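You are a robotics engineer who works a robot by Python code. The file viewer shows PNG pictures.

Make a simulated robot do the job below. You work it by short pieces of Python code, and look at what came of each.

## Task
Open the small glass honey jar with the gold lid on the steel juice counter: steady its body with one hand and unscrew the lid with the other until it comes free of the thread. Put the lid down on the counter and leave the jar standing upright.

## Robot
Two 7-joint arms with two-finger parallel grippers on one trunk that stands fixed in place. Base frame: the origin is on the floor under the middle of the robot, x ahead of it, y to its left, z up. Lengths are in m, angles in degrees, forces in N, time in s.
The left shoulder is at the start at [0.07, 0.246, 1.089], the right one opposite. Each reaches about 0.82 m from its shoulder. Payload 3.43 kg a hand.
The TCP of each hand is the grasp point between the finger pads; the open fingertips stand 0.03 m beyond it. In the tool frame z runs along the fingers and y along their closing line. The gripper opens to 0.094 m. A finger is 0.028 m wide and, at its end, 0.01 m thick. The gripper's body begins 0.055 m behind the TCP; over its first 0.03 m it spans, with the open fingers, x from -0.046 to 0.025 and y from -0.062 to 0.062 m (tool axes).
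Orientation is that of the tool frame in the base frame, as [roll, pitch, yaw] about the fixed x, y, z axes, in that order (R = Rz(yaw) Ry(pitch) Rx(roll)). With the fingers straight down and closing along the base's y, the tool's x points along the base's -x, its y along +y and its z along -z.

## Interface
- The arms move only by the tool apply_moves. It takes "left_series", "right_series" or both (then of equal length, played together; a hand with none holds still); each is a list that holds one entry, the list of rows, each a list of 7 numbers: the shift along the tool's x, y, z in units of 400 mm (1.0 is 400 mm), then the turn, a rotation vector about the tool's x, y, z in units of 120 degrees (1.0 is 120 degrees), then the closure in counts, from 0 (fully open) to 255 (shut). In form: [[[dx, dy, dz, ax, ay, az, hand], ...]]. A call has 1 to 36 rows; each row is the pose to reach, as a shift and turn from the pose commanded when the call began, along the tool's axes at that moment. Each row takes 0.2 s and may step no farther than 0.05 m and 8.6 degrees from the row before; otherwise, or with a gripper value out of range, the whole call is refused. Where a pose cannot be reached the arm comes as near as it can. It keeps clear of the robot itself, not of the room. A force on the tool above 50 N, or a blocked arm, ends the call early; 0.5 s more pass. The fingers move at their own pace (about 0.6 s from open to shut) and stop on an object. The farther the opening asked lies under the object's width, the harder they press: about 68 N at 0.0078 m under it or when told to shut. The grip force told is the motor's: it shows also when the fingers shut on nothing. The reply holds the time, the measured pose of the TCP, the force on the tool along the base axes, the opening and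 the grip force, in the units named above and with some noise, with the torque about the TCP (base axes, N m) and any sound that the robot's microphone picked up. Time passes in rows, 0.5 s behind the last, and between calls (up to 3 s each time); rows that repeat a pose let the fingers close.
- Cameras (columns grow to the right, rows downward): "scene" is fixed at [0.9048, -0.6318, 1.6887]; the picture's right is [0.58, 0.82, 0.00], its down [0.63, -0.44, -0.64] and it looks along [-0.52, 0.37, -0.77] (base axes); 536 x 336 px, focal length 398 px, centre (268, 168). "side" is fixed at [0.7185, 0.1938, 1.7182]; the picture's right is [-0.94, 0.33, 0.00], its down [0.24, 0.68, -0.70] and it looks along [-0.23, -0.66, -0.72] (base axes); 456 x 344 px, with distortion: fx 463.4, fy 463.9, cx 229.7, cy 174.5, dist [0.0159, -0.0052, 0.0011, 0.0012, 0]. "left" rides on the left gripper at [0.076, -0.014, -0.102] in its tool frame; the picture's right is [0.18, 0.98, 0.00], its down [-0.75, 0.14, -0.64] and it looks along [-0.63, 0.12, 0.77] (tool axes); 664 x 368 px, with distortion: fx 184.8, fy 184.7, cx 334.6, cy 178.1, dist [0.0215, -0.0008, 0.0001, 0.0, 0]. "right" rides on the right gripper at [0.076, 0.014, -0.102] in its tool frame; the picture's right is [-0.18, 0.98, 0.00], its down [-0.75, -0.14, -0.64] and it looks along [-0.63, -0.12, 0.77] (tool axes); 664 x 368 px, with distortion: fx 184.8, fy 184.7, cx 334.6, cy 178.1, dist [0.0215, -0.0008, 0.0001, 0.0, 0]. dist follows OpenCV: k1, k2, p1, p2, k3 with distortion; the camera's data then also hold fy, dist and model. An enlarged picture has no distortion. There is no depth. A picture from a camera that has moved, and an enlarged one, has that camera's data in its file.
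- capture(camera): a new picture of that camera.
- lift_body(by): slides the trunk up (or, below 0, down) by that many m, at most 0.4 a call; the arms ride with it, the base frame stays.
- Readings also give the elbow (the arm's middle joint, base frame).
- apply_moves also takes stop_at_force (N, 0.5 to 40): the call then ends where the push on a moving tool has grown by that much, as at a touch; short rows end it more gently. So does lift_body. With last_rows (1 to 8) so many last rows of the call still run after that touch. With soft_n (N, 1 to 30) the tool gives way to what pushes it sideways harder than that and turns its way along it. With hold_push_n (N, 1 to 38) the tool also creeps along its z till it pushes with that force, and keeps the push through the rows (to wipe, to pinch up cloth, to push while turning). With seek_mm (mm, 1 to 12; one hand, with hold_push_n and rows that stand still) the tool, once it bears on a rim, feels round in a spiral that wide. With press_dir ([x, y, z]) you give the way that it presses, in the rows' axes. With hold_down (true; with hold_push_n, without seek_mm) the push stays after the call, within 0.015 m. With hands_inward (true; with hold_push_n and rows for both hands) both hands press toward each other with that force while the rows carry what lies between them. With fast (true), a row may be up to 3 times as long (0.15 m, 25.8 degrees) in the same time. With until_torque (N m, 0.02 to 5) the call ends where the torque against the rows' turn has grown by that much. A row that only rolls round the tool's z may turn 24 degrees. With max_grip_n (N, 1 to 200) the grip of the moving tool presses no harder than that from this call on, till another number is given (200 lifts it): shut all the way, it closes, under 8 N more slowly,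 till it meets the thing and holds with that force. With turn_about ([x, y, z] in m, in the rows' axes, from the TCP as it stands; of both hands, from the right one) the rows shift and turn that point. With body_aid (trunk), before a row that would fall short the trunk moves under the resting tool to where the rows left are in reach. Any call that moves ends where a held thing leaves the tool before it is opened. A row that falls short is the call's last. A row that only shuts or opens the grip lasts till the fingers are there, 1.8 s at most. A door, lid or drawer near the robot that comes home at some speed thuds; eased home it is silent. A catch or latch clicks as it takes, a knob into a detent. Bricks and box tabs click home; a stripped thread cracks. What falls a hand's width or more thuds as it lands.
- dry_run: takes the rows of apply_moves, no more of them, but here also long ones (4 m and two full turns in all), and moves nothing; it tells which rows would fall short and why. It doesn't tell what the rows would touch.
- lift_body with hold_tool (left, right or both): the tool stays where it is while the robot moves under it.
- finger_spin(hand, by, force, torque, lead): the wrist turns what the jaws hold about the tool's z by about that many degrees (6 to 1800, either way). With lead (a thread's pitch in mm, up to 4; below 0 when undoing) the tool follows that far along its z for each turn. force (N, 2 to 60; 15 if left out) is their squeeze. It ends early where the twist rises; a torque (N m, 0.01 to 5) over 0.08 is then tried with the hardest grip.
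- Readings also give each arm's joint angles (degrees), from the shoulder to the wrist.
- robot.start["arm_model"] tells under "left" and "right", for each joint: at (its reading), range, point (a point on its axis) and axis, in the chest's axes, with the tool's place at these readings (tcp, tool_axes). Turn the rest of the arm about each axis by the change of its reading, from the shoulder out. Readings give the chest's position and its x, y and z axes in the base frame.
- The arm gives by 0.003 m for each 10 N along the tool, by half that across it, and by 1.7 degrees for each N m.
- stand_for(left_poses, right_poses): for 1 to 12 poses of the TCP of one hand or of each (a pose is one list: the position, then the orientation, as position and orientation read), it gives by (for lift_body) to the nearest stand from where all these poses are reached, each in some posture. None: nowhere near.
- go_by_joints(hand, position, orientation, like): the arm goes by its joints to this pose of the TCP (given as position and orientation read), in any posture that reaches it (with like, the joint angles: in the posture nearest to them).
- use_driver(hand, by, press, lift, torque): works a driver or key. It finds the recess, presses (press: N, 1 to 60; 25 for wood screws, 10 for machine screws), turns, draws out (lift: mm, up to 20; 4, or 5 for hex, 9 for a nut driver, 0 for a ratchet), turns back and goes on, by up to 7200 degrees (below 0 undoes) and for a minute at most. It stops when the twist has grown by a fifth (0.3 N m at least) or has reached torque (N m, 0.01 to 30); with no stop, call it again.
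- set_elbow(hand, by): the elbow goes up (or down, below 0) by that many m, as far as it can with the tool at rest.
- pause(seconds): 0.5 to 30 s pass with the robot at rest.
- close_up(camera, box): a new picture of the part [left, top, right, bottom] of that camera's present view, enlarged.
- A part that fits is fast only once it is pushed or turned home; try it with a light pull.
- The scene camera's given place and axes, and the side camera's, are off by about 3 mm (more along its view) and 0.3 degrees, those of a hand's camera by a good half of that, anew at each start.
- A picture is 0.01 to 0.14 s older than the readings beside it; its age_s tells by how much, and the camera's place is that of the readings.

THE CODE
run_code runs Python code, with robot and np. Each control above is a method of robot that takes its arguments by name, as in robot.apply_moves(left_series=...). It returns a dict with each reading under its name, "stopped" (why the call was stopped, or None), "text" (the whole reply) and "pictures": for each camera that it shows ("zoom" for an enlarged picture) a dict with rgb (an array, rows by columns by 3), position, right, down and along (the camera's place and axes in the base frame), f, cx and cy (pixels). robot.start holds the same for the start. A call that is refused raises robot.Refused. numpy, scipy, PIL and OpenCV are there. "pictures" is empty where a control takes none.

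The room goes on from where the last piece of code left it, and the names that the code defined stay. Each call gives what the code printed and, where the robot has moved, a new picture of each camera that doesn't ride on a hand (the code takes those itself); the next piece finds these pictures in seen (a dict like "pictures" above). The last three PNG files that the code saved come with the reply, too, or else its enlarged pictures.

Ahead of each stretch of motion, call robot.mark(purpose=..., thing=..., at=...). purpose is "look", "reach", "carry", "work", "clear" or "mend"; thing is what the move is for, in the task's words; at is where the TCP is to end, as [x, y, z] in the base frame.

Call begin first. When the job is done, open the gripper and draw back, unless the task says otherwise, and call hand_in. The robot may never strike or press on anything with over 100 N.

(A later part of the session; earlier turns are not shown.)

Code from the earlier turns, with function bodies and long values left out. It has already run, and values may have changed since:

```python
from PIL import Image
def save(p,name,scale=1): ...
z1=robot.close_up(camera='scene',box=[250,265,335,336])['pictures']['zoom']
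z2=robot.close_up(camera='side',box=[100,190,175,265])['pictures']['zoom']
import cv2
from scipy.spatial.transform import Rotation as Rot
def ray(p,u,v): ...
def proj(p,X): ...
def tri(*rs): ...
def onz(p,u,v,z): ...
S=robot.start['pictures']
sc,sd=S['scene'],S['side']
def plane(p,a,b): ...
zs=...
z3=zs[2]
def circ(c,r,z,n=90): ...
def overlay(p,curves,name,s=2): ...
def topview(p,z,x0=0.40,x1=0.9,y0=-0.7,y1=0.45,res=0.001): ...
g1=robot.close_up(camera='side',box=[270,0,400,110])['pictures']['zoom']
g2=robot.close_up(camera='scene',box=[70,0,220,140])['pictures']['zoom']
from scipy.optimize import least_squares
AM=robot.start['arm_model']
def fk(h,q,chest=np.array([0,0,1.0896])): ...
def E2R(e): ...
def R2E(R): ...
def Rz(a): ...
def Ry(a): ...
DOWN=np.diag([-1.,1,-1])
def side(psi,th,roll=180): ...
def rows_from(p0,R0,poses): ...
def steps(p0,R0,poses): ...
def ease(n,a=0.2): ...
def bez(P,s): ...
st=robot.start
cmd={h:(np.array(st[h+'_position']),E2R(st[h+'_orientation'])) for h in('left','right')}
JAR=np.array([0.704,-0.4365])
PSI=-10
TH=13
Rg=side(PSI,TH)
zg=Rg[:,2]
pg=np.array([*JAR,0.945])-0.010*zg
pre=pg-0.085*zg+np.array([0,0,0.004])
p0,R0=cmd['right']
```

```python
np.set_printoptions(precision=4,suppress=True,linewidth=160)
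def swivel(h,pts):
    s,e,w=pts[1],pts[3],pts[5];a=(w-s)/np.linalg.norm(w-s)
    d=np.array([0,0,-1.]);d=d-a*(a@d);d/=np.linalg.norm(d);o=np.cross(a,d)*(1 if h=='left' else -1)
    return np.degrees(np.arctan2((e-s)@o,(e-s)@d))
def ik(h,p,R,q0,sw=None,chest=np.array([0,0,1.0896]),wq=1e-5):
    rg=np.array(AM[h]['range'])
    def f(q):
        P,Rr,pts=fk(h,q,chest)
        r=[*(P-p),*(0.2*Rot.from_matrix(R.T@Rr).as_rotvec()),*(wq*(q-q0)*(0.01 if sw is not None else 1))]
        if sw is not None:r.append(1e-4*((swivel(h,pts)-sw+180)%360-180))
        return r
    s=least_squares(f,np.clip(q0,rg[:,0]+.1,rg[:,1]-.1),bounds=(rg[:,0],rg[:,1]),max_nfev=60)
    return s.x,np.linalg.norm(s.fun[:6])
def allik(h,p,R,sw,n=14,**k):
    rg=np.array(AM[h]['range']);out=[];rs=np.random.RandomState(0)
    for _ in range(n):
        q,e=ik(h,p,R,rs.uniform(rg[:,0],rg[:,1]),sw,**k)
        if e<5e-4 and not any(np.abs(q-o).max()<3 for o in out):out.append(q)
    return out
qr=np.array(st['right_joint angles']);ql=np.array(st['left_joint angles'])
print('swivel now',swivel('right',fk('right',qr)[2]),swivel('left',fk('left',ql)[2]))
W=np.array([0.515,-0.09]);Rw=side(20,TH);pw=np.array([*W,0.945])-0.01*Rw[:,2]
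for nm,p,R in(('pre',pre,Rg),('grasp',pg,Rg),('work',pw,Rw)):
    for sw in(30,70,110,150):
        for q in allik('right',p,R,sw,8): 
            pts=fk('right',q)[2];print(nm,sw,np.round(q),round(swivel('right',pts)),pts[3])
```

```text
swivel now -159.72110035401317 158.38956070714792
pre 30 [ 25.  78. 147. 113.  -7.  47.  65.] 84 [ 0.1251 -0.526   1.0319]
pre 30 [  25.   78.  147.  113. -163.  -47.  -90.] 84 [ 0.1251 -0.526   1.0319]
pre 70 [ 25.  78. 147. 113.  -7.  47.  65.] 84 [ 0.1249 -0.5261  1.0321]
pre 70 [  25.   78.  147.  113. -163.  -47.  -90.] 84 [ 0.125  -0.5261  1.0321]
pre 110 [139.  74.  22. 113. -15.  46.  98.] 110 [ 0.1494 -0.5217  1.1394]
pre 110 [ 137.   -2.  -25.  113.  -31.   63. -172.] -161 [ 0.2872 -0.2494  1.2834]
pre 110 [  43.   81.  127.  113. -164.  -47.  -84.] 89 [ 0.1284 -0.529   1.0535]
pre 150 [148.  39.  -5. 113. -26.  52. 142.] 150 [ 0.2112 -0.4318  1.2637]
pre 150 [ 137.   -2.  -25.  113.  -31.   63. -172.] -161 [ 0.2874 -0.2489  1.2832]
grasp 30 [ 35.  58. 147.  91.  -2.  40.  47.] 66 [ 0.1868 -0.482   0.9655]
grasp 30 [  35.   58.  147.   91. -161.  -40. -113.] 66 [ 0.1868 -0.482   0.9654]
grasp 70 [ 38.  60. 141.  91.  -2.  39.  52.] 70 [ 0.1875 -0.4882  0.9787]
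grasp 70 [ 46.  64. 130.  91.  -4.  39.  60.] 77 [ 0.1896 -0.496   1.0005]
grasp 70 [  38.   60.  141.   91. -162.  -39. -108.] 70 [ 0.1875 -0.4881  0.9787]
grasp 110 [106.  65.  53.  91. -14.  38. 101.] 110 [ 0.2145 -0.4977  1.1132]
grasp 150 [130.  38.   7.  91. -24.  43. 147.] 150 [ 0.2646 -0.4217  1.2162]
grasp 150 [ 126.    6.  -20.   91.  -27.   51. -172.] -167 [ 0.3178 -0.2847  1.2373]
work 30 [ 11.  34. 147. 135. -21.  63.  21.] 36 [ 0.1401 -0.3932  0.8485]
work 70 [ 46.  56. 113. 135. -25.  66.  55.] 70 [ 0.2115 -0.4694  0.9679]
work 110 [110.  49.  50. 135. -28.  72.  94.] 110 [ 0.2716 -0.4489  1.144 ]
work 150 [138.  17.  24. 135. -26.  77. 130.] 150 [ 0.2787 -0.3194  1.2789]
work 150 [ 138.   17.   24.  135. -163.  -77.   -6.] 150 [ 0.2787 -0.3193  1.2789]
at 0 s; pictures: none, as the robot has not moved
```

```python
for tgt in (pre, pg-0.13*zg+[0,0,0.015]):
  for sw in(115,135):
    q1,e=ik('right',tgt,Rg,np.array([139,74,22,113,-15,46,98.]),sw);print('target',tgt,sw,np.round(q1),e)
    for s in np.linspace(0,1,11):
        P,R,pts=fk('right',qr+(q1-qr)*s)
        print(round(s,1),'tip',P+0.03*R[:,2],'cam',P+R@[0.09,0.014,-0.11],'wr',pts[5],'el',pts[3])
```

```text
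target [ 0.6128 -0.4204  0.9704] 115 [144.  70.  16. 113. -17.  47. 104.] 3.366498818869466e-10
0.0 tip [ 0.32   -0.4916  1.1763] cam [ 0.2301 -0.4771  1.3164] wr [ 0.3203 -0.4909  1.3963] el [ 0.1372 -0.2106  1.3707]
0.1 tip [ 0.3678 -0.5053  1.1068] cam [ 0.2794 -0.4724  1.2447] wr [ 0.36   -0.5113  1.3266] el [ 0.1533 -0.2499  1.3686]
0.2 tip [ 0.4105 -0.5065  1.0382] cam [ 0.3262 -0.4572  1.1737] wr [ 0.3904 -0.5177  1.257 ] el [ 0.1677 -0.2887  1.3606]
0.3 tip [ 0.4498 -0.4956  0.9756] cam [ 0.3707 -0.4337  1.1091] wr [ 0.4122 -0.5122  1.1918] el [ 0.1795 -0.3264  1.3471]
0.4 tip [ 0.4873 -0.4747  0.9241] cam [ 0.4134 -0.405   1.0568] wr [ 0.4266 -0.4972  1.1344] el [ 0.1883 -0.3624  1.3289]
0.5 tip [ 0.5238 -0.4476  0.888 ] cam [ 0.4544 -0.3758  1.0218] wr [ 0.4351 -0.476   1.0873] el [ 0.1935 -0.396   1.3065]
0.6 tip [ 0.5593 -0.4198  0.8702] cam [ 0.4922 -0.3523  1.0074] wr [ 0.4391 -0.452   1.0516] el [ 0.1948 -0.427   1.2806]
0.7 tip [ 0.5923 -0.3978  0.8718] cam [ 0.5233 -0.3416  1.0131] wr [ 0.44   -0.4285  1.0275] el [ 0.1917 -0.4548  1.2521]
0.8 tip [ 0.62   -0.3884  0.8912] cam [ 0.5425 -0.3491  1.0338] wr [ 0.4387 -0.4086  1.0142] el [ 0.1842 -0.479   1.2217]
0.9 tip [ 0.638  -0.3969  0.924 ] cam [ 0.5442 -0.3764  1.0607] wr [ 0.4355 -0.3946  1.01  ] el [ 0.1723 -0.4994  1.1902]
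1.0 tip [ 0.6416 -0.4255  0.9636] cam [ 0.5248 -0.4191  1.0828] wr [ 0.4305 -0.3883  1.0131] el [ 0.1559 -0.5156  1.1585]
target [ 0.6128 -0.4204  0.9704] 135 [149.  53.   1. 113. -23.  49. 126.] 2.0626954853432e-10
0.0 tip [ 0.32   -0.4916  1.1763] cam [ 0.2301 -0.4771  1.3164] wr [ 0.3203 -0.4909  1.3963] el [ 0.1372 -0.2106  1.3707]
0.1 tip [ 0.3618 -0.5113  1.1194] cam [ 0.2748 -0.4677  1.2551] wr [ 0.3526 -0.5077  1.3391] el [ 0.1501 -0.2415  1.3695]
0.2 tip [ 0.4007 -0.5235  1.0629] cam [ 0.3218 -0.4548  1.1931] wr [ 0.3787 -0.515   1.2816] el [ 0.162  -0.2722  1.3646]
0.3 tip [ 0.438  -0.5271  1.0101] cam [ 0.3695 -0.4395  1.1347] wr [ 0.3989 -0.5136  1.2261] el [ 0.1726 -0.3023  1.3562]
0.4 tip [ 0.4749 -0.5219  0.9642] cam [ 0.4168 -0.4228  1.0854] wr [ 0.4137 -0.5048  1.1748] el [ 0.1814 -0.3316  1.3447]
0.5 tip [ 0.5117 -0.5085  0.9284] cam [ 0.4618 -0.406   1.0504] wr [ 0.4237 -0.49    1.1292] el [ 0.1883 -0.3598  1.3301]
0.6 tip [ 0.5478 -0.4888  0.9056] cam [ 0.5012 -0.3915  1.0331] wr [ 0.4299 -0.471   1.0905] el [ 0.1929 -0.3866  1.313 ]
0.7 tip [ 0.5814 -0.4661  0.8981] cam [ 0.5309 -0.3829  1.0338] wr [ 0.433  -0.4495  1.0596] el [ 0.1952 -0.4118  1.2937]
0.8 tip [ 0.6102 -0.4449  0.9065] cam [ 0.5463 -0.3839  1.0482] wr [ 0.4337 -0.4275  1.0366] el [ 0.1948 -0.4351  1.2725]
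0.9 tip [ 0.6313 -0.4299  0.9295] cam [ 0.5442 -0.3966  1.068 ] wr [ 0.4328 -0.4066  1.0213] el [ 0.1918 -0.4565  1.2498]
1.0 tip [ 0.6416 -0.4255  0.9636] cam [ 0.5248 -0.4191  1.0828] wr [ 0.4305 -0.3883  1.0131] el [ 0.1859 -0.4757  1.226 ]
target [ 0.5697 -0.4128  0.9915] 115 [ 22.  92. 147. 124.  -9.  49.  77.] 8.995185426483536e-05
0.0 tip [ 0.32   -0.4916  1.1763] cam [ 0.2301 -0.4771  1.3164] wr [ 0.3203 -0.4909  1.3963] el [ 0.1372 -0.2106  1.3707]
0.1 tip [ 0.4042 -0.432   1.0058] cam [ 0.3448 -0.4367  1.1618] wr [ 0.4484 -0.4628  1.2191] el [ 0.2141 -0.2561  1.3424]
0.2 tip [ 0.4131 -0.3239  0.8528] cam [ 0.3785 -0.351   1.0139] wr [ 0.4872 -0.3925  1.0482] el [ 0.2741 -0.299   1.2903]
0.3 tip [ 0.3831 -0.1924  0.7617] cam [ 0.3642 -0.244   0.9195] wr [ 0.4681 -0.3057  0.9301] el [ 0.3103 -0.3396  1.2246]
0.4 tip [ 0.3625 -0.0712  0.7418] cam [ 0.3479 -0.1456  0.8906] wr [ 0.4334 -0.2303  0.8762] el [ 0.3206 -0.3786  1.1556]
0.5 tip [0.3842 0.0053 0.7697] cam [ 0.3618 -0.0849  0.9085] wr [ 0.4117 -0.1885  0.8701] el [ 0.3061 -0.4162  1.0933]
0.6 tip [0.4485 0.0124 0.8105] cam [ 0.4089 -0.0822  0.9424] wr [ 0.4084 -0.19    0.887 ] el [ 0.2711 -0.4519  1.0462]
0.7 tip [ 0.5269 -0.0552  0.8423] cam [ 0.4657 -0.1402  0.9724] wr [ 0.4122 -0.23    0.9109] el [ 0.2226 -0.4843  1.021 ]
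0.8 tip [ 0.5847 -0.1775  0.869 ] cam [ 0.5023 -0.2394  1.0004] wr [ 0.4103 -0.2909  0.9405] el [ 0.1699 -0.5109  1.0216]
0.9 tip [ 0.6053 -0.3141  0.9117] cam [ 0.5045 -0.343   1.0417] wr [ 0.3995 -0.3487  0.9813] el [ 0.124  -0.529   1.0475]
1.0 tip [ 0.5984 -0.4179  0.9847] cam [ 0.4815 -0.4116  1.1039] wr [ 0.3873 -0.3807  1.0342] el [ 0.0954 -0.5361  1.0932]
target [ 0.5697 -0.4128  0.9915] 135 [ 22.  92. 147. 124.  -9.  49.  77.] 0.00018255363019928
0.0 tip [ 0.32   -0.4916  1.1763] cam [ 0.2301 -0.4771  1.3164] wr [ 0.3203 -0.4909  1.3963] el [ 0.1372 -0.2106  1.3707]
0.1 tip [ 0.4042 -0.432   1.0058] cam [ 0.3448 -0.4367  1.1618] wr [ 0.4484 -0.4628  1.2191] el [ 0.2142 -0.2561  1.3424]
0.2 tip [ 0.413  -0.3239  0.8527] cam [ 0.3785 -0.351   1.0139] wr [ 0.4872 -0.3925  1.0482] el [ 0.2741 -0.299   1.2903]
0.3 tip [ 0.383  -0.1924  0.7617] cam [ 0.3642 -0.244   0.9194] wr [ 0.4681 -0.3057  0.93  ] el [ 0.3103 -0.3397  1.2245]
0.4 tip [ 0.3625 -0.0712  0.7418] cam [ 0.3478 -0.1456  0.8906] wr [ 0.4333 -0.2304  0.8761] el [ 0.3206 -0.3786  1.1556]
0.5 tip [0.3842 0.0052 0.7697] cam [ 0.3618 -0.085   0.9085] wr [ 0.4117 -0.1886  0.87  ] el [ 0.3061 -0.4162  1.0932]
0.6 tip [0.4484 0.0122 0.8105] cam [ 0.4089 -0.0823  0.9424] wr [ 0.4084 -0.1902  0.8869] el [ 0.271  -0.452   1.0462]
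0.7 tip [ 0.5268 -0.0554  0.8422] cam [ 0.4657 -0.1404  0.9723] wr [ 0.4122 -0.2301  0.9108] el [ 0.2224 -0.4844  1.021 ]
0.8 tip [ 0.5846 -0.1777  0.8689] cam [ 0.5022 -0.2396  1.0003] wr [ 0.4102 -0.291   0.9404] el [ 0.1697 -0.511   1.0217]
0.9 tip [ 0.6052 -0.3143  0.9116] cam [ 0.5044 -0.3431  1.0417] wr [ 0.3994 -0.3489  0.9813] el [ 0.1239 -0.5291  1.0477]
1.0 tip [ 0.5983 -0.418   0.9847] cam [ 0.4815 -0.4116  1.1039] wr [ 0.3872 -0.3808  1.0342] el [ 0.0953 -0.5361  1.0934]
at 0 s; pictures: none, as the robot has not moved
```

```python
for tgt,th in (([0.54,-0.39,1.12],13),([0.54,-0.39,1.10],25),([0.55,-0.39,1.08],30),([0.56,-0.39,1.10],30),([0.53,-0.39,1.09],35)):
  for sw in(125,140):
    q1,e=ik('right',np.array(tgt),side(PSI,th),np.array([155,55,5,113,-20,46,120.]),sw)
    T=np.array([fk('right',qr+(q1-qr)*s)[0] for s in np.linspace(0,1,11)])
    print('target',tgt,th,sw,np.round(q1),round(e,5),round(swivel('right',fk('right',q1)[2])),'minz',T[:,2].min().round(3),'jug',np.min(np.hypot(T[:,0]-.584,T[:,1]+.603)).round(3),'len',np.linalg.norm(np.diff(T,axis=0),axis=1).sum().round(3))
```

```text
target [0.54, -0.39, 1.12] 13 125 [ 45.  96. 147. 131.  18.  59.  54.] 0.00016 91 minz 0.822 jug 0.217 len 1.238
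target [0.54, -0.39, 1.12] 13 140 [ 45.  96. 147. 131.  18.  59.  54.] 0.00023 91 minz 0.822 jug 0.217 len 1.238
target [0.54, -0.39, 1.1] 25 125 [ 49.  91. 147. 127.  30.  70.  37.] 0.00018 85 minz 0.831 jug 0.217 len 1.226
target [0.54, -0.39, 1.1] 25 140 [ 49.  91. 147. 127.  30.  70.  37.] 0.00024 85 minz 0.831 jug 0.217 len 1.226
target [0.55, -0.39, 1.08] 30 125 [170.   6. -16. 122.  -7.  16. 172.] 0.02333 177 minz 1.06 jug 0.151 len 0.352
target [0.55, -0.39, 1.08] 30 140 [170.   6. -16. 122.  -7.  16. 172.] 0.02333 177 minz 1.06 jug 0.151 len 0.352
target [0.56, -0.39, 1.1] 30 125 [170.  78.  24. 120.  42.  65.  40.] 0.0002 96 minz 1.034 jug 0.171 len 0.451
target [0.56, -0.39, 1.1] 30 140 [170.  78.  24. 120.  42.  65.  40.] 0.00031 96 minz 1.034 jug 0.171 len 0.45
target [0.53, -0.39, 1.09] 35 125 [170. -15. -29. 124. 109. -28.  90.] 0.00034 -161 minz 1.09 jug 0.217 len 0.288
target [0.53, -0.39, 1.09] 35 140 [170. -15. -29. 124. 109. -28.  90.] 0.00027 -161 minz 1.09 jug 0.217 len 0.288
at 0 s; pictures: none, as the robot has not moved
```

```python
GP=np.array([[x,y,z] for x in(-.014,.014) for y in(-.06,.06) for z in(.03,-.02)]+[[x,y,z] for x in(-.025,.025) for y in(-.065,.065) for z in(-.055,-.1)]+[[-.046,y,z] for y in(-.02,.02) for z in(-.055,-.1)]+[[.1,0,-.11],[.085,0,-.093],[.06,0,-.19],[-.06,0,-.19],[0,.06,-.19],[0,-.06,-.19]])
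def clear(P,R):
    G=P+GP@R.T
    cz=np.min(np.hypot(np.maximum(G[:,2]-0.905,0),np.maximum(0.45-G[:,0],0)))
    cj=np.min(np.hypot(np.maximum(np.hypot(G[:,0]-.584,G[:,1]+.603)-.065,0),np.maximum(G[:,2]-1.07,0)))
    return cz,cj
res=[]
for x,z,th,psi,y in[(0.56,1.03,13,-10,-.39),(0.58,1.05,13,-10,-.38),(0.58,1.04,25,-10,-.38),(0.58,1.06,25,-10,-.38),(0.56,1.04,25,-10,-.38),(0.56,1.04,25,-15,-.38),(0.58,1.05,25,-15,-.39),(0.55,1.03,30,-15,-.38)]:
  q=np.array([149,53,1,113,-23,49,126.])
  for sw in(120,135,150):
    q1=q.copy()
    for s in np.linspace(0.2,1,5):
        q1,e=ik('right',pre+(np.array([x,y,z])-pre)*s,side(PSI+(psi-PSI)*s,13+(th-13)*s),q1,sw)
    F=[fk('right',qr+(q1-qr)*s) for s in np.linspace(0,1,21)]
    T=np.array([f[0] for f in F]);C=np.array([clear(f[0],f[1]) for f in F])
    print((x,y,z,th,psi),sw,np.round(q1),round(e,5),round(swivel('right',fk('right',q1)[2])),'dip',(z-T[:,2].min()).round(3),'clear',C.min(0).round(3),'len',np.linalg.norm(np.diff(T,axis=0),axis=1).sum().round(3))
```

```text
(0.56, -0.39, 1.03, 13, -10) 120 [170.  46. -10. 128. -14.  50. 124.] 0.00029 138 dip 0.057 clear [0.004 0.022] len 0.446
(0.56, -0.39, 1.03, 13, -10) 135 [170.  46. -10. 128. -14.  50. 124.] 5e-05 138 dip 0.057 clear [0.004 0.022] len 0.445
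(0.56, -0.39, 1.03, 13, -10) 150 [167.  35. -12. 128. -18.  51. 138.] 0.0 150 dip 0.045 clear [0.016 0.008] len 0.435
(0.58, -0.38, 1.05, 13, -10) 120 [168.  61.   2. 125.  -1.  51.  98.] 0.0 120 dip 0.08 clear [0.001 0.062] len 0.471
(0.58, -0.38, 1.05, 13, -10) 135 [168.  47.  -3. 125.  -6.  48. 117.] 0.0 135 dip 0.065 clear [0.016 0.042] len 0.449
(0.58, -0.38, 1.05, 13, -10) 150 [167.  33.  -7. 125. -11.  47. 136.] 0.0 150 dip 0.049 clear [0.031 0.018] len 0.434
(0.58, -0.38, 1.04, 25, -10) 120 [169.  60.   5. 122.  25.  45.  81.] 0.0 120 dip 0.044 clear [0.027 0.061] len 0.416
(0.58, -0.38, 1.04, 25, -10) 135 [170.  46.  -1. 122.  22.  37. 101.] 0.0 135 dip 0.033 clear [0.039 0.061] len 0.398
(0.58, -0.38, 1.04, 25, -10) 150 [168.  32.  -6. 122.  12.  31. 125.] 0.0 150 dip 0.027 clear [0.047 0.045] len 0.392
(0.58, -0.38, 1.06, 25, -10) 120 [170.  64.   9. 121.  30.  48.  71.] 9e-05 114 dip 0.05 clear [0.039 0.062] len 0.419
(0.58, -0.38, 1.06, 25, -10) 135 [170.  64.   9. 121.  30.  48.  71.] 0.00034 115 dip 0.05 clear [0.039 0.062] len 0.418
(0.58, -0.38, 1.06, 25, -10) 150 [170.  23.  -9. 121.   8.  25. 139.] 0.00013 159 dip 0.025 clear [0.069 0.035] len 0.379
(0.56, -0.38, 1.04, 25, -10) 120 [170.  80.  12. 126.  23.  59.  58.] 0.00028 98 dip 0.063 clear [0.006 0.067] len 0.456
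(0.56, -0.38, 1.04, 25, -10) 135 [170.  21. -12. 126.  -3.  29. 150.] 0.00031 162 dip 0.021 clear [0.053 0.025] len 0.384
(0.56, -0.38, 1.04, 25, -10) 150 [170.  21. -12. 126.  -3.  29. 150.] 0.00014 162 dip 0.021 clear [0.053 0.024] len 0.383
(0.56, -0.38, 1.04, 25, -15) 120 [170.  67.   8. 126.  21.  59.  73.] 0.00016 112 dip 0.054 clear [0.016 0.063] len 0.432
(0.56, -0.38, 1.04, 25, -15) 135 [170.  25.  -8. 126.  14.  35. 131.] 0.00039 157 dip 0.021 clear [0.054 0.04 ] len 0.372
(0.56, -0.38, 1.04, 25, -15) 150 [170.  25.  -8. 126.  13.  35. 132.] 0.00013 157 dip 0.02 clear [0.054 0.04 ] len 0.372
(0.58, -0.39, 1.05, 25, -15) 120 [168.  59.   8. 121.  26.  51.  80.] 0.0 120 dip 0.044 clear [0.035 0.058] len 0.412
(0.58, -0.39, 1.05, 25, -15) 135 [170.  45.   0. 121.  26.  42.  97.] 0.0 135 dip 0.031 clear [0.05  0.061] len 0.385
(0.58, -0.39, 1.05, 25, -15) 150 [169.  32.  -5. 121.  21.  34. 118.] 0.0 150 dip 0.023 clear [0.06  0.048] len 0.373
(0.55, -0.38, 1.03, 30, -15) 120 [170.  73.  11. 127.  27.  63.  63.] 0.00021 106 dip 0.045 clear [0.014 0.063] len 0.429
(0.55, -0.38, 1.03, 30, -15) 135 [170.  18. -11. 127.  15.  26. 140.] 0.00038 164 dip 0.01 clear [0.057 0.041] len 0.356
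(0.55, -0.38, 1.03, 30, -15) 150 [170.  18. -11. 127.  15.  26. 140.] 0.00019 165 dip 0.01 clear [0.058 0.041] len 0.356
at 0 s; pictures: none, as the robot has not moved
```

```python
PSI=-15
tgt=np.array([0.58,-0.388,1.045]);Rt=side(PSI,25)
q1,e=ik('right',tgt,Rt,np.array([168,42,-1,121,23,38,105.]),140)
F=[fk('right',qr+(q1-qr)*s) for s in np.linspace(0,1,21)]
print(np.round(q1,1),e,np.array([clear(f[0],f[1]) for f in F]).min(0),min(f[0][2] for f in F))
assert e<5e-4 and abs(q1[1]-41)<8
robot.mark(purpose='reach',thing='honey jar body',at=tgt.tolist())
r=robot.go_by_joints(hand='right',position=tgt.tolist(),orientation=R2E(Rt).tolist(),like=q1.tolist())
print(r['text'])
cmd['right']=(tgt,Rt)
h1=robot.capture(camera='right')['pictures']['right'];save(h1,'h1.png',2)
```

```text
[168.9  41.   -1.2 121.5  23.9  40.  104.4] 1.0058019310816053e-09 [0.0491 0.0603] 1.0168293055028883
t: 3.3
left_position: [0.4883, -0.0299, 1.2535]
left_orientation: [180.0, 0.1, -180.0]
left_wrist_force: [-0.3, 0.0, -0.1]
left_torque: [0.0, 0.01, 0.0]
left_width: 0.0941
left_gripper_force: 0.0
left_joint angles: [144.1, -13.8, 47.4, 34.2, 37.4, -142.8, 95.7]
left_elbow: [0.2483, 0.154, 1.303]
right_position: [0.58, -0.3873, 1.044]
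right_orientation: [-179.7, -65.0, -15.5]
right_wrist_force: [0.0, 0.3, 0.7]
right_torque: [0.01, 0.01, -0.02]
right_width: 0.0941
right_gripper_force: 0.0
right_joint angles: [168.8, 42.9, -0.2, 121.4, 24.8, 41.2, 101.5]
right_elbow: [0.1401, -0.4464, 1.2917]
trunk travel left (down, up): [-0.669, 0.171]
chest position: [0.0001, -0.0006, 1.0896]
chest axes: [[1.0, 0.0, -0.0001], [0.0, 1.0, 0.0002], [0.0001, -0.0002, 1.0]]
at 3 s; pictures: scene, side, h1.png
```

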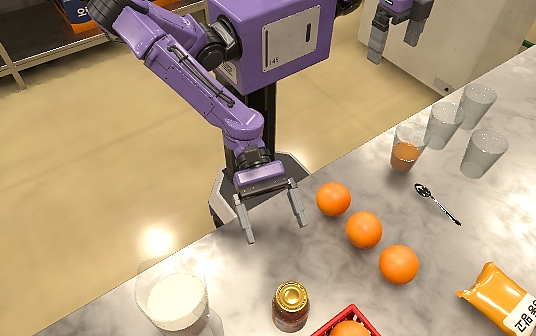

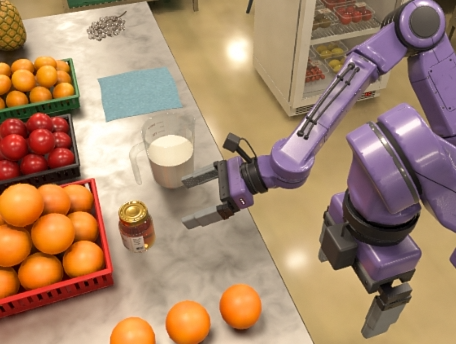

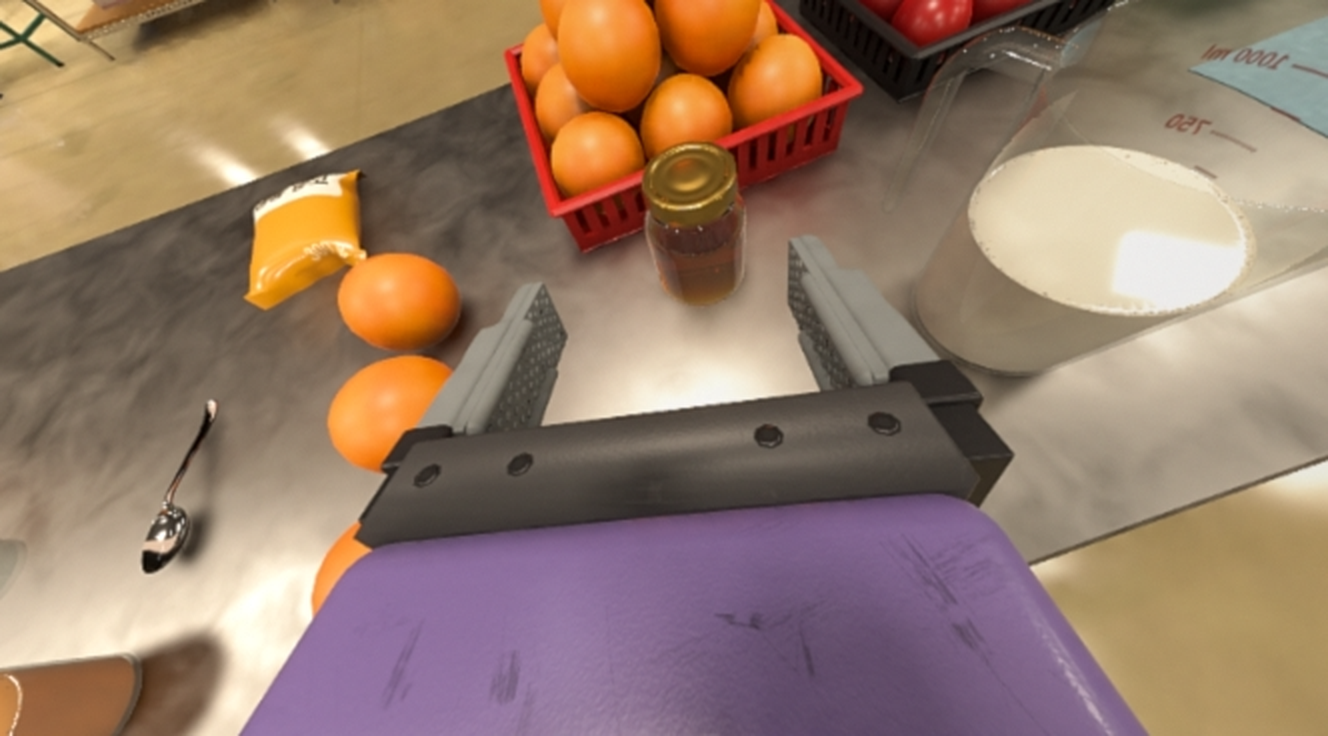

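```python
z4=robot.close_up(camera='right',box=[305,62,390,160])['pictures']['zoom']
c=JAR
overlay(z4,[circ(c,.0287,1.0),circ(c,.029,.987),circ(c,.035,.965),circ(c,.035,.908)],'o0.png')
Rm=E2R(r['right_orientation']);pm=np.array(r['right_position'])
z5=robot.close_up(camera='side',box=[170,120,320,240])['pictures']['zoom']
def box(lo,hi):
    x0,y0,z0=lo;x1,y1,z1_=hi
    return np.array([[x0,y0,z0],[x1,y0,z0],[x1,y1,z0],[x0,y1,z0],[x0,y0,z0],[x0,y0,z1_],[x1,y0,z1_],[x1,y0,z0],[x1,y0,z1_],[x1,y1,z1_],[x1,y1,z0],[x1,y1,z1_],[x0,y1,z1_],[x0,y1,z0],[x0,y1,z1_],[x0,y0,z1_]])
B=[box([-.014,.047,0],[.014,.057,.03]),box([-.014,-.057,0],[.014,-.047,.03]),box([-.046,-.062,-.085],[.025,.062,-.055]),box([.074,.012,-.104],[.078,.016,-.1])]
overlay(z5,[pm+b@Rm.T for b in B],'o1.png')
z6=robot.close_up(camera='scene',box=[210,150,330,250])['pictures']['zoom']
overlay(z6,[pm+b@Rm.T for b in B],'o2.png')
```

```text
at 3 s; pictures: o0.png, o1.png, o2.png
```

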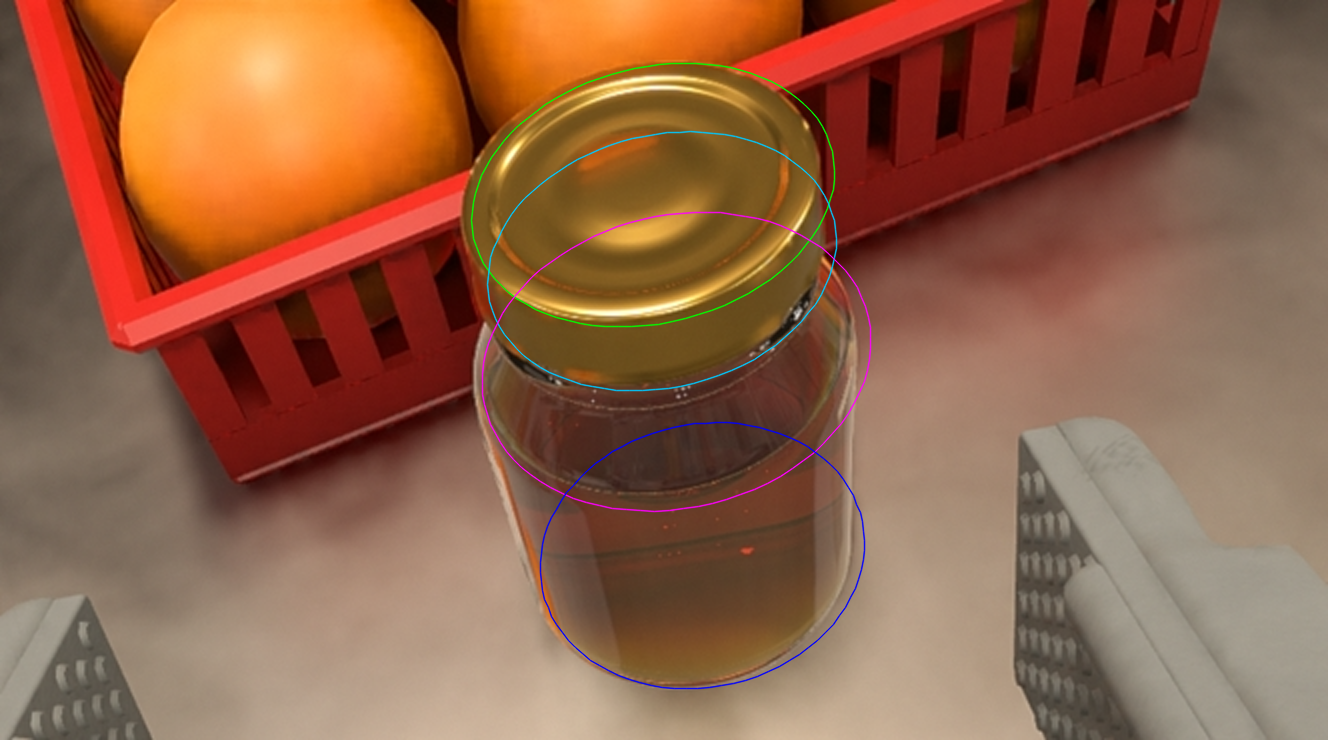

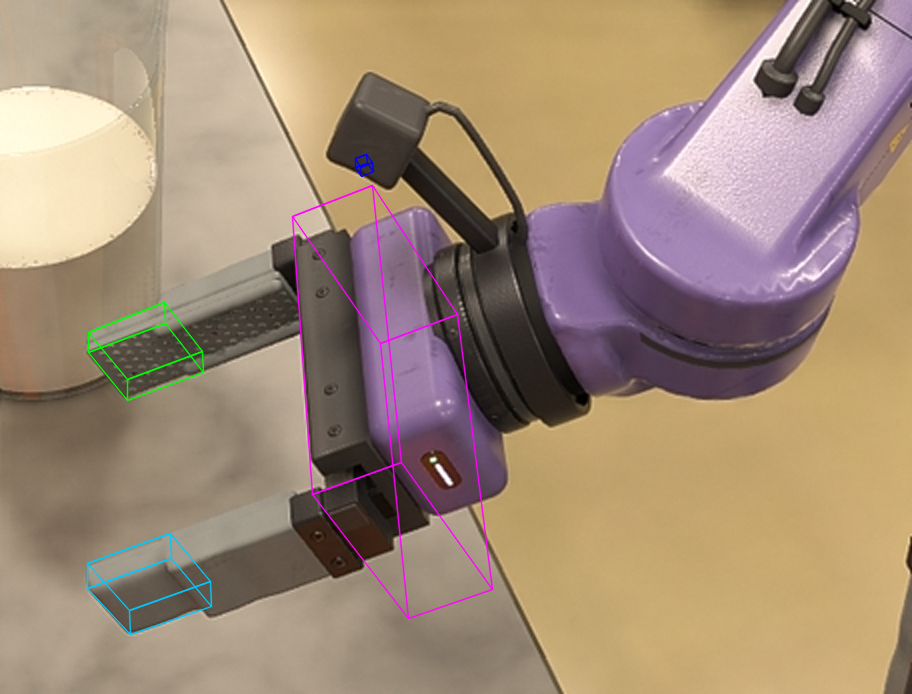

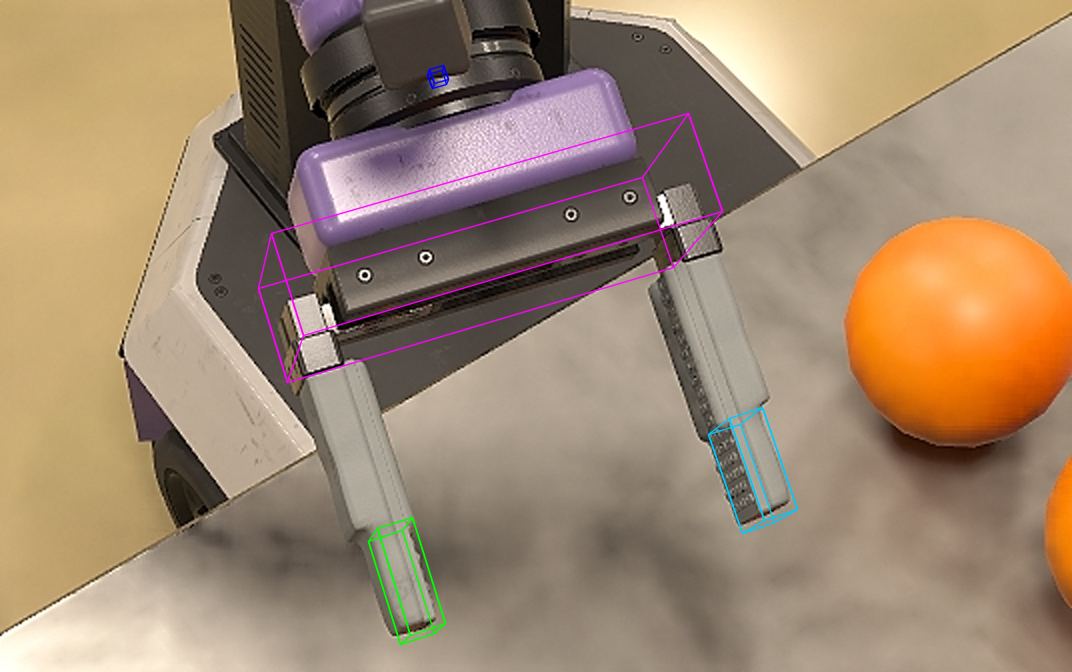

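```python
JAR=np.array([0.7045,-0.4352]);TH=14;ZJ=0.946
Rg=side(PSI,TH);zg=Rg[:,2];pg=np.array([*JAR,ZJ])-0.008*zg
p0,R0=cmd['right']
appr=[(bez([p0,pg-0.105*zg+[0,0,0.025],pg-0.075*zg,pg],s),side(PSI,25+(TH-25)*min(1,s*1.3)),0) for s in ease(11,0.3)]
print(steps(p0,R0,appr),[np.round(clear(p,R),3) for p,R,_ in appr])
print(robot.dry_run(right_series=[rows_from(p0,R0,appr)])['text'])
W=np.array([0.52,-0.088]);PSW=12
Rw=side(PSW,TH);pw=np.array([*W,ZJ])-0.008*Rw[:,2]
def carry(pa,psa,pb,psb,n,h=0.155,back=0.0):
    return [(bez([pa,pa+[-0.02,0,h*.9],(pa+pb)/2+[-0.04,0,h*.8],pb+[0,0,h],pb],s),side(psa+(psb-psa)*(3*s*s-2*s**3),TH),255) for s in ease(n,0.25)]
car=carry(pg,PSI,pw+[0,0,0.008],PSW,22)
for p,R,_ in car: print(p, 'jar bottom',round(p[2]-0.043,3),'to oranges',[round(float(np.hypot(p[0]+.008-x,p[1]+.201)),3) for x in(.559,.659)])
print(steps(pg,Rg,car))
print(robot.dry_run(right_series=[rows_from(p0,R0,appr+car)])['text'])
pl,Rl=cmd['left']
for sgn in(1,-1):
    ps=[(pl+(np.array([*W,1.016])-pl)*s,Rl,0) for s in np.linspace(.2,1,5)]+[(np.array([*W,1.016]),Rl@Rz(sgn*a),0) for a in range(10,300,10)]
    print(sgn,robot.dry_run(left_series=[rows_from(pl,Rl,ps)])['text'])
for sw in(100,120,140,160): 
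    q,e=ik('left',np.array([*W,1.016]),Rl,ql,sw);print(sw,np.round(q),e,fk('left',q)[2][3])
```

```text
(np.float64(0.02284374193356026), np.float64(1.8571428571428703)) [array([0.112, 0.083]), array([0.104, 0.08 ]), array([0.092, 0.076]), array([0.078, 0.073]), array([0.061, 0.071]), array([0.047, 0.07 ]), array([0.033, 0.069]), array([0.023, 0.064]), array([0.016, 0.063]), array([0.013, 0.063]), array([0.012, 0.063])]
every row is in reach
[ 0.6965 -0.4332  0.951 ] jar bottom 0.908 to oranges [0.274, 0.237]
[ 0.695  -0.4327  0.9598] jar bottom 0.917 to oranges [0.273, 0.236]
[ 0.6917 -0.4307  0.9735] jar bottom 0.93 to oranges [0.269, 0.233]
[ 0.6861 -0.4257  0.9906] jar bottom 0.948 to oranges [0.262, 0.227]
[ 0.677  -0.4154  1.0095] jar bottom 0.967 to oranges [0.249, 0.216]
[ 0.6642 -0.3985  1.0281] jar bottom 0.985 to oranges [0.228, 0.198]
[ 0.6494 -0.3765  1.0431] jar bottom 1.0 to oranges [0.201, 0.176]
[ 0.6335 -0.351   1.0548] jar bottom 1.012 to oranges [0.171, 0.151]
[ 0.6171 -0.3226  1.0633] jar bottom 1.02 to oranges [0.138, 0.126]
[ 0.6006 -0.2925  1.069 ] jar bottom 1.026 to oranges [0.104, 0.104]
[ 0.5847 -0.2614  1.0721] jar bottom 1.029 to oranges [0.069, 0.09]
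[ 0.5696 -0.2303  1.0723] jar bottom 1.029 to oranges [0.035, 0.086]
[ 0.5558 -0.2002  1.0697] jar bottom 1.027 to oranges [0.005, 0.095]
[ 0.5435 -0.1718  1.0638] jar bottom 1.021 to oranges [0.03, 0.111]
[ 0.533  -0.1463  1.0543] jar bottom 1.011 to oranges [0.058, 0.13]
[ 0.5246 -0.1244  1.0404] jar bottom 0.997 to oranges [0.081, 0.148]
[ 0.5184 -0.1074  1.022 ] jar bottom 0.979 to oranges [0.099, 0.162]
[ 0.5149 -0.0972  1.0024] jar bottom 0.959 to oranges [0.11, 0.171]
[ 0.5132 -0.0921  0.984 ] jar bottom 0.941 to oranges [0.115, 0.176]
[ 0.5126 -0.0901  0.9691] jar bottom 0.926 to oranges [0.117, 0.177]
[ 0.5124 -0.0896  0.9593] jar bottom 0.916 to oranges [0.118, 0.178]
[ 0.5124 -0.0896  0.9559] jar bottom 0.913 to oranges [0.118, 0.178]
(np.float64(0.03506239740093086), np.float64(2.4425244177310317))
every row is in reach
1 left hand would fall short: row 24, 25, 26, 27, 28, 29, 30, 31 (row 24: the arm would meet the robot's body; short by 0.0 m and 71.0 degrees; another posture of the arm reaches the last pose; with body_aid the robot looks for a place from which the rows are in reach)
-1 left hand would fall short: row 16, 17, 18, 19, 20, 21, 22, 23, 24 (row 16: the arm would meet the robot's body; short by 0.0 m and 11.0 degrees; another posture of the arm reaches the last pose; with body_aid the robot looks for a place from which the rows are in reach)
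100 [ 105.   -4.   89.   59.  -36. -118.  103.] 5.5256837082376e-10 [0.3468 0.1968 1.1645]
120 [ 116.   -6.   73.   59.  -25. -106.   94.] 5.53678542045205e-10 [0.331  0.1897 1.2052]
140 [125. -10.  57.  59. -10. -97.  83.] 6.273250013194195e-10 [0.3085 0.171  1.2383]
160 [133. -17.  42.  59.   7. -91.  73.] 6.90987100274796e-09 [0.282 0.143 1.26 ]
at 3 s; pictures: scene, side
```

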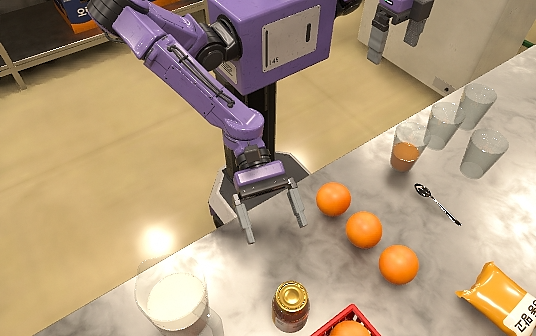

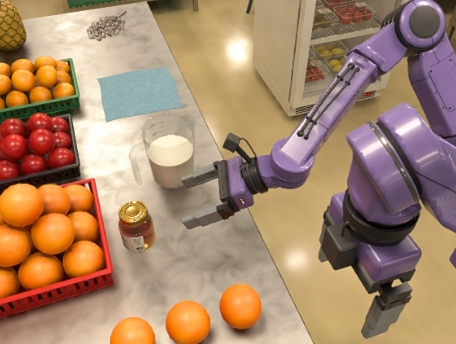

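```python
def move(h,poses,**k):
    p0,R0=cmd[h]
    r=robot.apply_moves(**{h+'_series':[rows_from(p0,R0,poses)]},**k)
    if r['stopped']: cmd[h]=(np.array(r[h+'_position']),E2R(r[h+'_orientation']))
    else: cmd[h]=(np.array(poses[-1][0]),poses[-1][1])
    return r
def show(r,hs=('left','right')):
    print('stopped:',r['stopped'])
    print('\n'.join(l for l in r['text'].split('\n') if not l.startswith(('chest','trunk')) and not any(l.startswith(o+'_') for o in('left','right') if o not in hs)))
robot.mark(purpose='reach',thing='honey jar body',at=pg.tolist())
r=move('right',appr);show(r,['right']);print(pg,R2E(Rg))
z4=robot.close_up(camera='right',box=[240,20,430,230])['pictures']['zoom']
overlay(z4,[circ(JAR,.0287,1.0),circ(JAR,.029,.987),circ(JAR,.035,.965)],'o0.png')
```

```text
stopped: None
t: 5.9
right_position: [0.6982, -0.4341, 0.947]
right_orientation: [-179.2, -75.8, -15.8]
right_wrist_force: [0.0, -1.1, -0.5]
right_torque: [-0.01, -0.05, -0.01]
right_width: 0.0941
right_gripper_force: 0.0
right_joint angles: [125.3, 48.2, 22.4, 91.3, -11.1, 44.6, 121.4]
right_elbow: [0.2488, -0.4537, 1.1826]
right joints allow a turn about the tool's z of: [120.0, -210.0]
[ 0.697  -0.4332  0.9479] [180. -76. -15.]
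at 6 s; pictures: scene, side, o0.png
```

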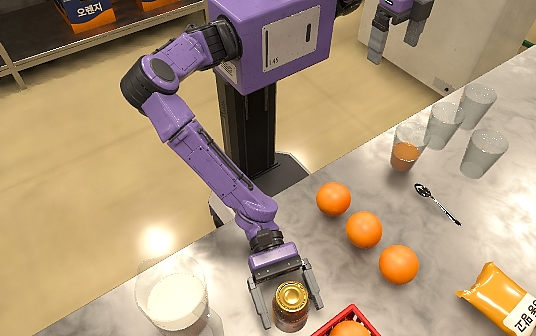

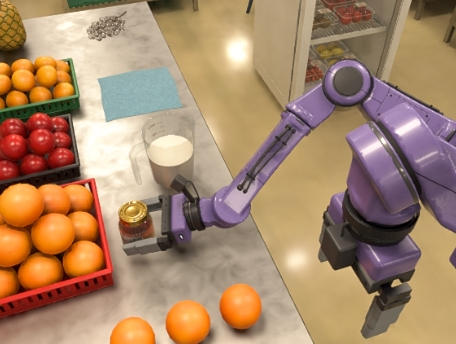

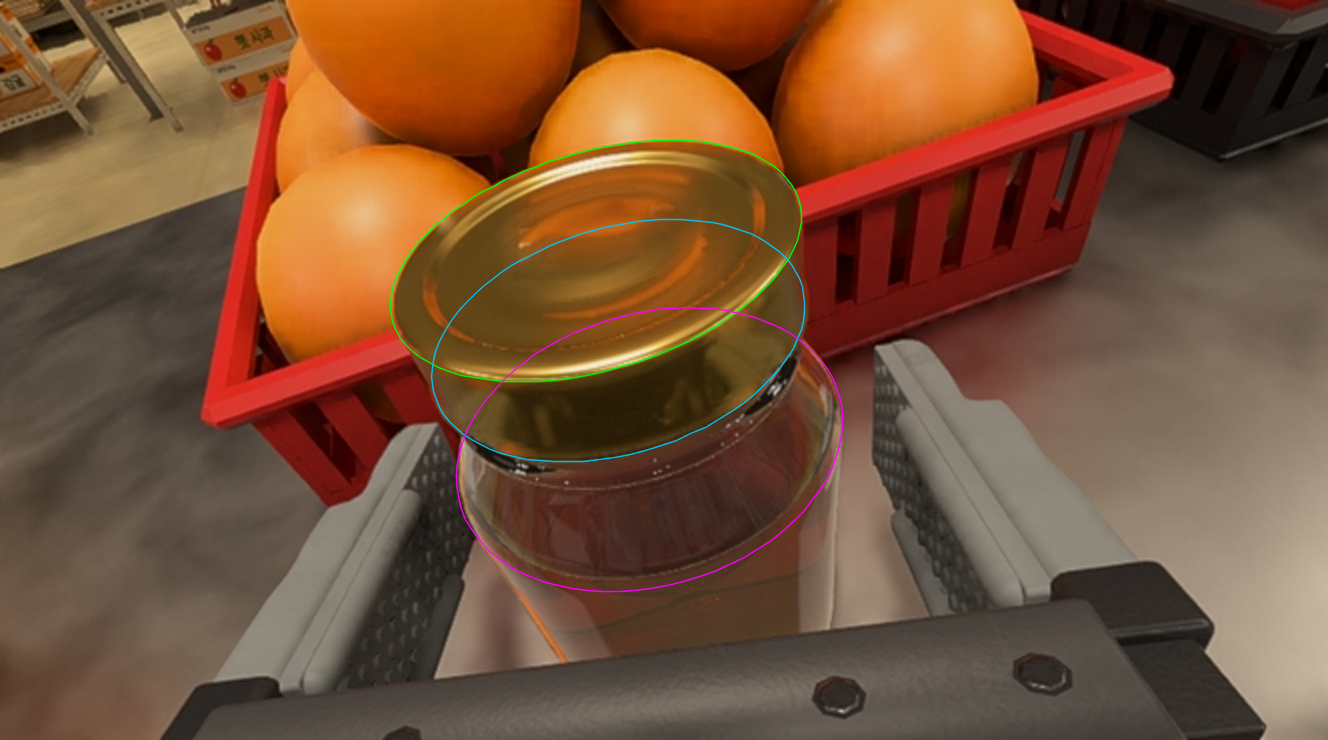

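```python
r=move('right',[(pg,Rg,255)]);show(r,['right'])
def rows_from(p0,R0,poses):
    out=[];prev=np.zeros(3)
    for p,R,g in poses:
        v=np.degrees(Rot.from_matrix(R0.T@R).as_rotvec());n=np.linalg.norm(v)
        if n>1e-6: v=min([v*(1+360*k/n) for k in(-2,-1,0,1)],key=lambda w:np.linalg.norm(w-prev))
        prev=v
        out.append([*map(float,R0.T@(np.array(p)-p0)/0.4),*map(float,v/120),float(g)])
    return out
N=22
car=carry(pg,PSI,pw+[0,0,0.006],PSW,N,h=0.138)
pl,Rl=cmd['left']
lt=np.array([*W,1.165])
lp=[(bez([pl,pl+[0.01,-0.005,0],lt+[0,0.01,0.06],lt],s),DOWN@Rz(150*s),0) for s in ease(N,0.18)]
print(steps(pl,Rl,lp),steps(pg,Rg,car))
from scipy.spatial.distance import cdist
for a,b in zip(lp,car):
    GR=np.vstack([b[0]+GP@b[1].T,b[0]+[0.008,0,0.055]])
    print(b[0],round(b[0][2]-.043,3),round(float(np.hypot(b[0][0]+.008-.559,b[0][1]+.201)),3),round(cdist(a[0]+GP@a[1].T,GR).min(),3))
print(robot.dry_run(left_series=[rows_from(pl,Rl,lp)],right_series=[rows_from(pg,Rg,car)])['text'])
ext=[(np.array([*W,1.016]),DOWN@Rz(a),0) for a in(225,180,135,90,45,0,-45,-80,-100)]
print(robot.dry_run(left_series=[rows_from(pl,Rl,lp+ext)],right_series=[rows_from(pg,Rg,car+[(pw,Rw,255)]*len(ext))])['text'])
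```

```text
stopped: None
t: 7.1
right_position: [0.6982, -0.4337, 0.9474]
right_orientation: [-178.8, -76.0, -16.1]
right_wrist_force: [-1.3, -0.2, 0.9]
right_mean force: [0.26, -0.04, 0.49]
right_torque: [0.09, -0.07, -0.01]
right_width: 0.0715
right_gripper_force: 67.6
right_joint angles: [125.2, 48.2, 22.5, 91.3, -11.1, 44.6, 121.3]
right_elbow: [0.2488, -0.4537, 1.1826]
right joints allow a turn about the tool's z of: [120.0, -210.0]
(np.float64(0.009071103372278093), np.float64(8.314855875831514)) (np.float64(0.035027743347661136), np.float64(2.4425244177310317))
[ 0.6965 -0.4332  0.9506] 0.908 0.274 0.33
[ 0.695  -0.4327  0.9585] 0.915 0.273 0.324
[ 0.6917 -0.4307  0.9707] 0.928 0.269 0.313
[ 0.6861 -0.4257  0.9859] 0.943 0.262 0.299
[ 0.677  -0.4154  1.0027] 0.96 0.249 0.28
[ 0.6642 -0.3985  1.0192] 0.976 0.228 0.257
[ 0.6494 -0.3765  1.0325] 0.99 0.201 0.234
[ 0.6335 -0.351   1.0428] 1.0 0.171 0.211
[ 0.6171 -0.3226  1.0503] 1.007 0.138 0.19
[ 0.6006 -0.2925  1.0553] 1.012 0.104 0.171
[ 0.5847 -0.2614  1.0579] 1.015 0.069 0.15
[ 0.5696 -0.2303  1.058 ] 1.015 0.035 0.126
[ 0.5558 -0.2002  1.0556] 1.013 0.005 0.108
[ 0.5435 -0.1718  1.0503] 1.007 0.03 0.096
[ 0.533  -0.1463  1.0417] 0.999 0.058 0.09
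[ 0.5246 -0.1244  1.0293] 0.986 0.081 0.078
[ 0.5184 -0.1074  1.0128] 0.97 0.099 0.074
[ 0.5149 -0.0972  0.9953] 0.952 0.11 0.077
[ 0.5132 -0.0921  0.9789] 0.936 0.115 0.084
[ 0.5126 -0.0901  0.9656] 0.923 0.117 0.091
[ 0.5124 -0.0896  0.9569] 0.914 0.118 0.096
[ 0.5124 -0.0896  0.9539] 0.911 0.118 0.097
left hand would fall short: row 9, 10, 11, 12, 13, 14, 15, 16, 17, 18, 19 (row 9: the arm would meet the robot's body; short by 0.004 m and 6.0 degrees; another posture of the arm reaches the last pose; with body_aid the robot looks for a place from which the rows are in reach)
left hand would fall short: row 9, 10, 11, 12, 13, 14, 15, 16, 17, 18, 19, 31 (row 9: the arm would meet the robot's body; short by 0.004 m and 6.0 degrees; another posture of the arm reaches the last pose; with body_aid the robot looks for a place from which the rows are in reach)
at 7 s; pictures: scene, side
```

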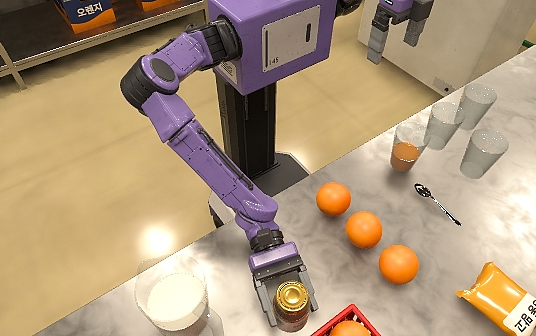

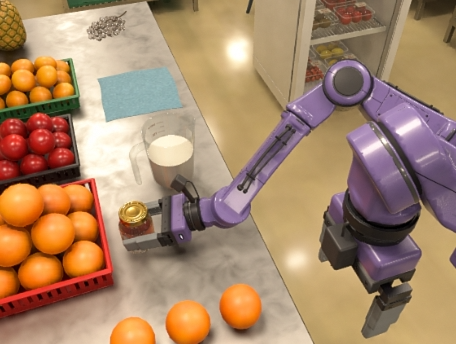

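```python
lt=np.array([0.498,-0.055,1.145])
lp=[(bez([pl,pl+[-0.004,0.003,-0.03],lt+[-0.008,0.015,0.04],lt],s),DOWN@Rz(152*s),0) for s in ease(N,0.18)]
print(steps(pl,Rl,lp),min(cdist(a[0]+GP@a[1].T,np.vstack([b[0]+GP@b[1].T,circ(b[0]+[0.008,0,0],.03,b[0][2]+.055,12)])).min() for a,b in zip(lp,car)))
kw=dict(left_series=[rows_from(pl,Rl,lp)],right_series=[rows_from(pg,Rg,car)])
t=robot.dry_run(**kw)['text'];print(t)
if t.startswith('every'):
    robot.mark(purpose='carry',thing='honey jar, to where both hands reach it',at=pw.tolist())
    r=robot.apply_moves(**kw);show(r)
    assert not r['stopped']
    cmd['left']=lp[-1][:2];cmd['right']=car[-1][:2]
    a=robot.close_up(camera='scene',box=[290,90,440,230])['pictures']['zoom'];save(a,'a.png',2)
    b=robot.capture(camera='left')['pictures']['left'];save(b,'b.png',2)
```

```text
(np.float64(0.007074415733552522), np.float64(8.425720620842599)) 0.05851389805222532
every row is in reach
stopped: None
t: 12.7
left_position: [0.4962, -0.0556, 1.1446]
left_orientation: [-179.9, -0.1, 28.0]
left_wrist_force: [-0.1, -0.6, -0.4]
left_torque: [0.0, -0.01, 0.05]
left_width: 0.0941
left_gripper_force: 0.2
left_joint angles: [121.1, -0.8, 87.9, 57.1, -13.8, -131.7, -42.9]
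left_elbow: [0.3186, 0.211, 1.2367]
right_position: [0.5114, -0.0886, 0.9534]
right_orientation: [-179.7, -75.6, 11.6]
right_wrist_force: [0.4, -0.6, -4.9]
right_torque: [-0.02, 0.07, -0.01]
right_width: 0.0715
right_gripper_force: 67.6
right_joint angles: [134.1, 19.9, 32.1, 134.1, -14.6, 81.4, 118.9]
right_elbow: [0.2882, -0.3307, 1.2675]
left joints allow a turn about the tool's z of: [150.0, -200.0]
right joints allow a turn about the tool's z of: [150.0, -80.0]
at 13 s; pictures: scene, side, a.png, b.png
```

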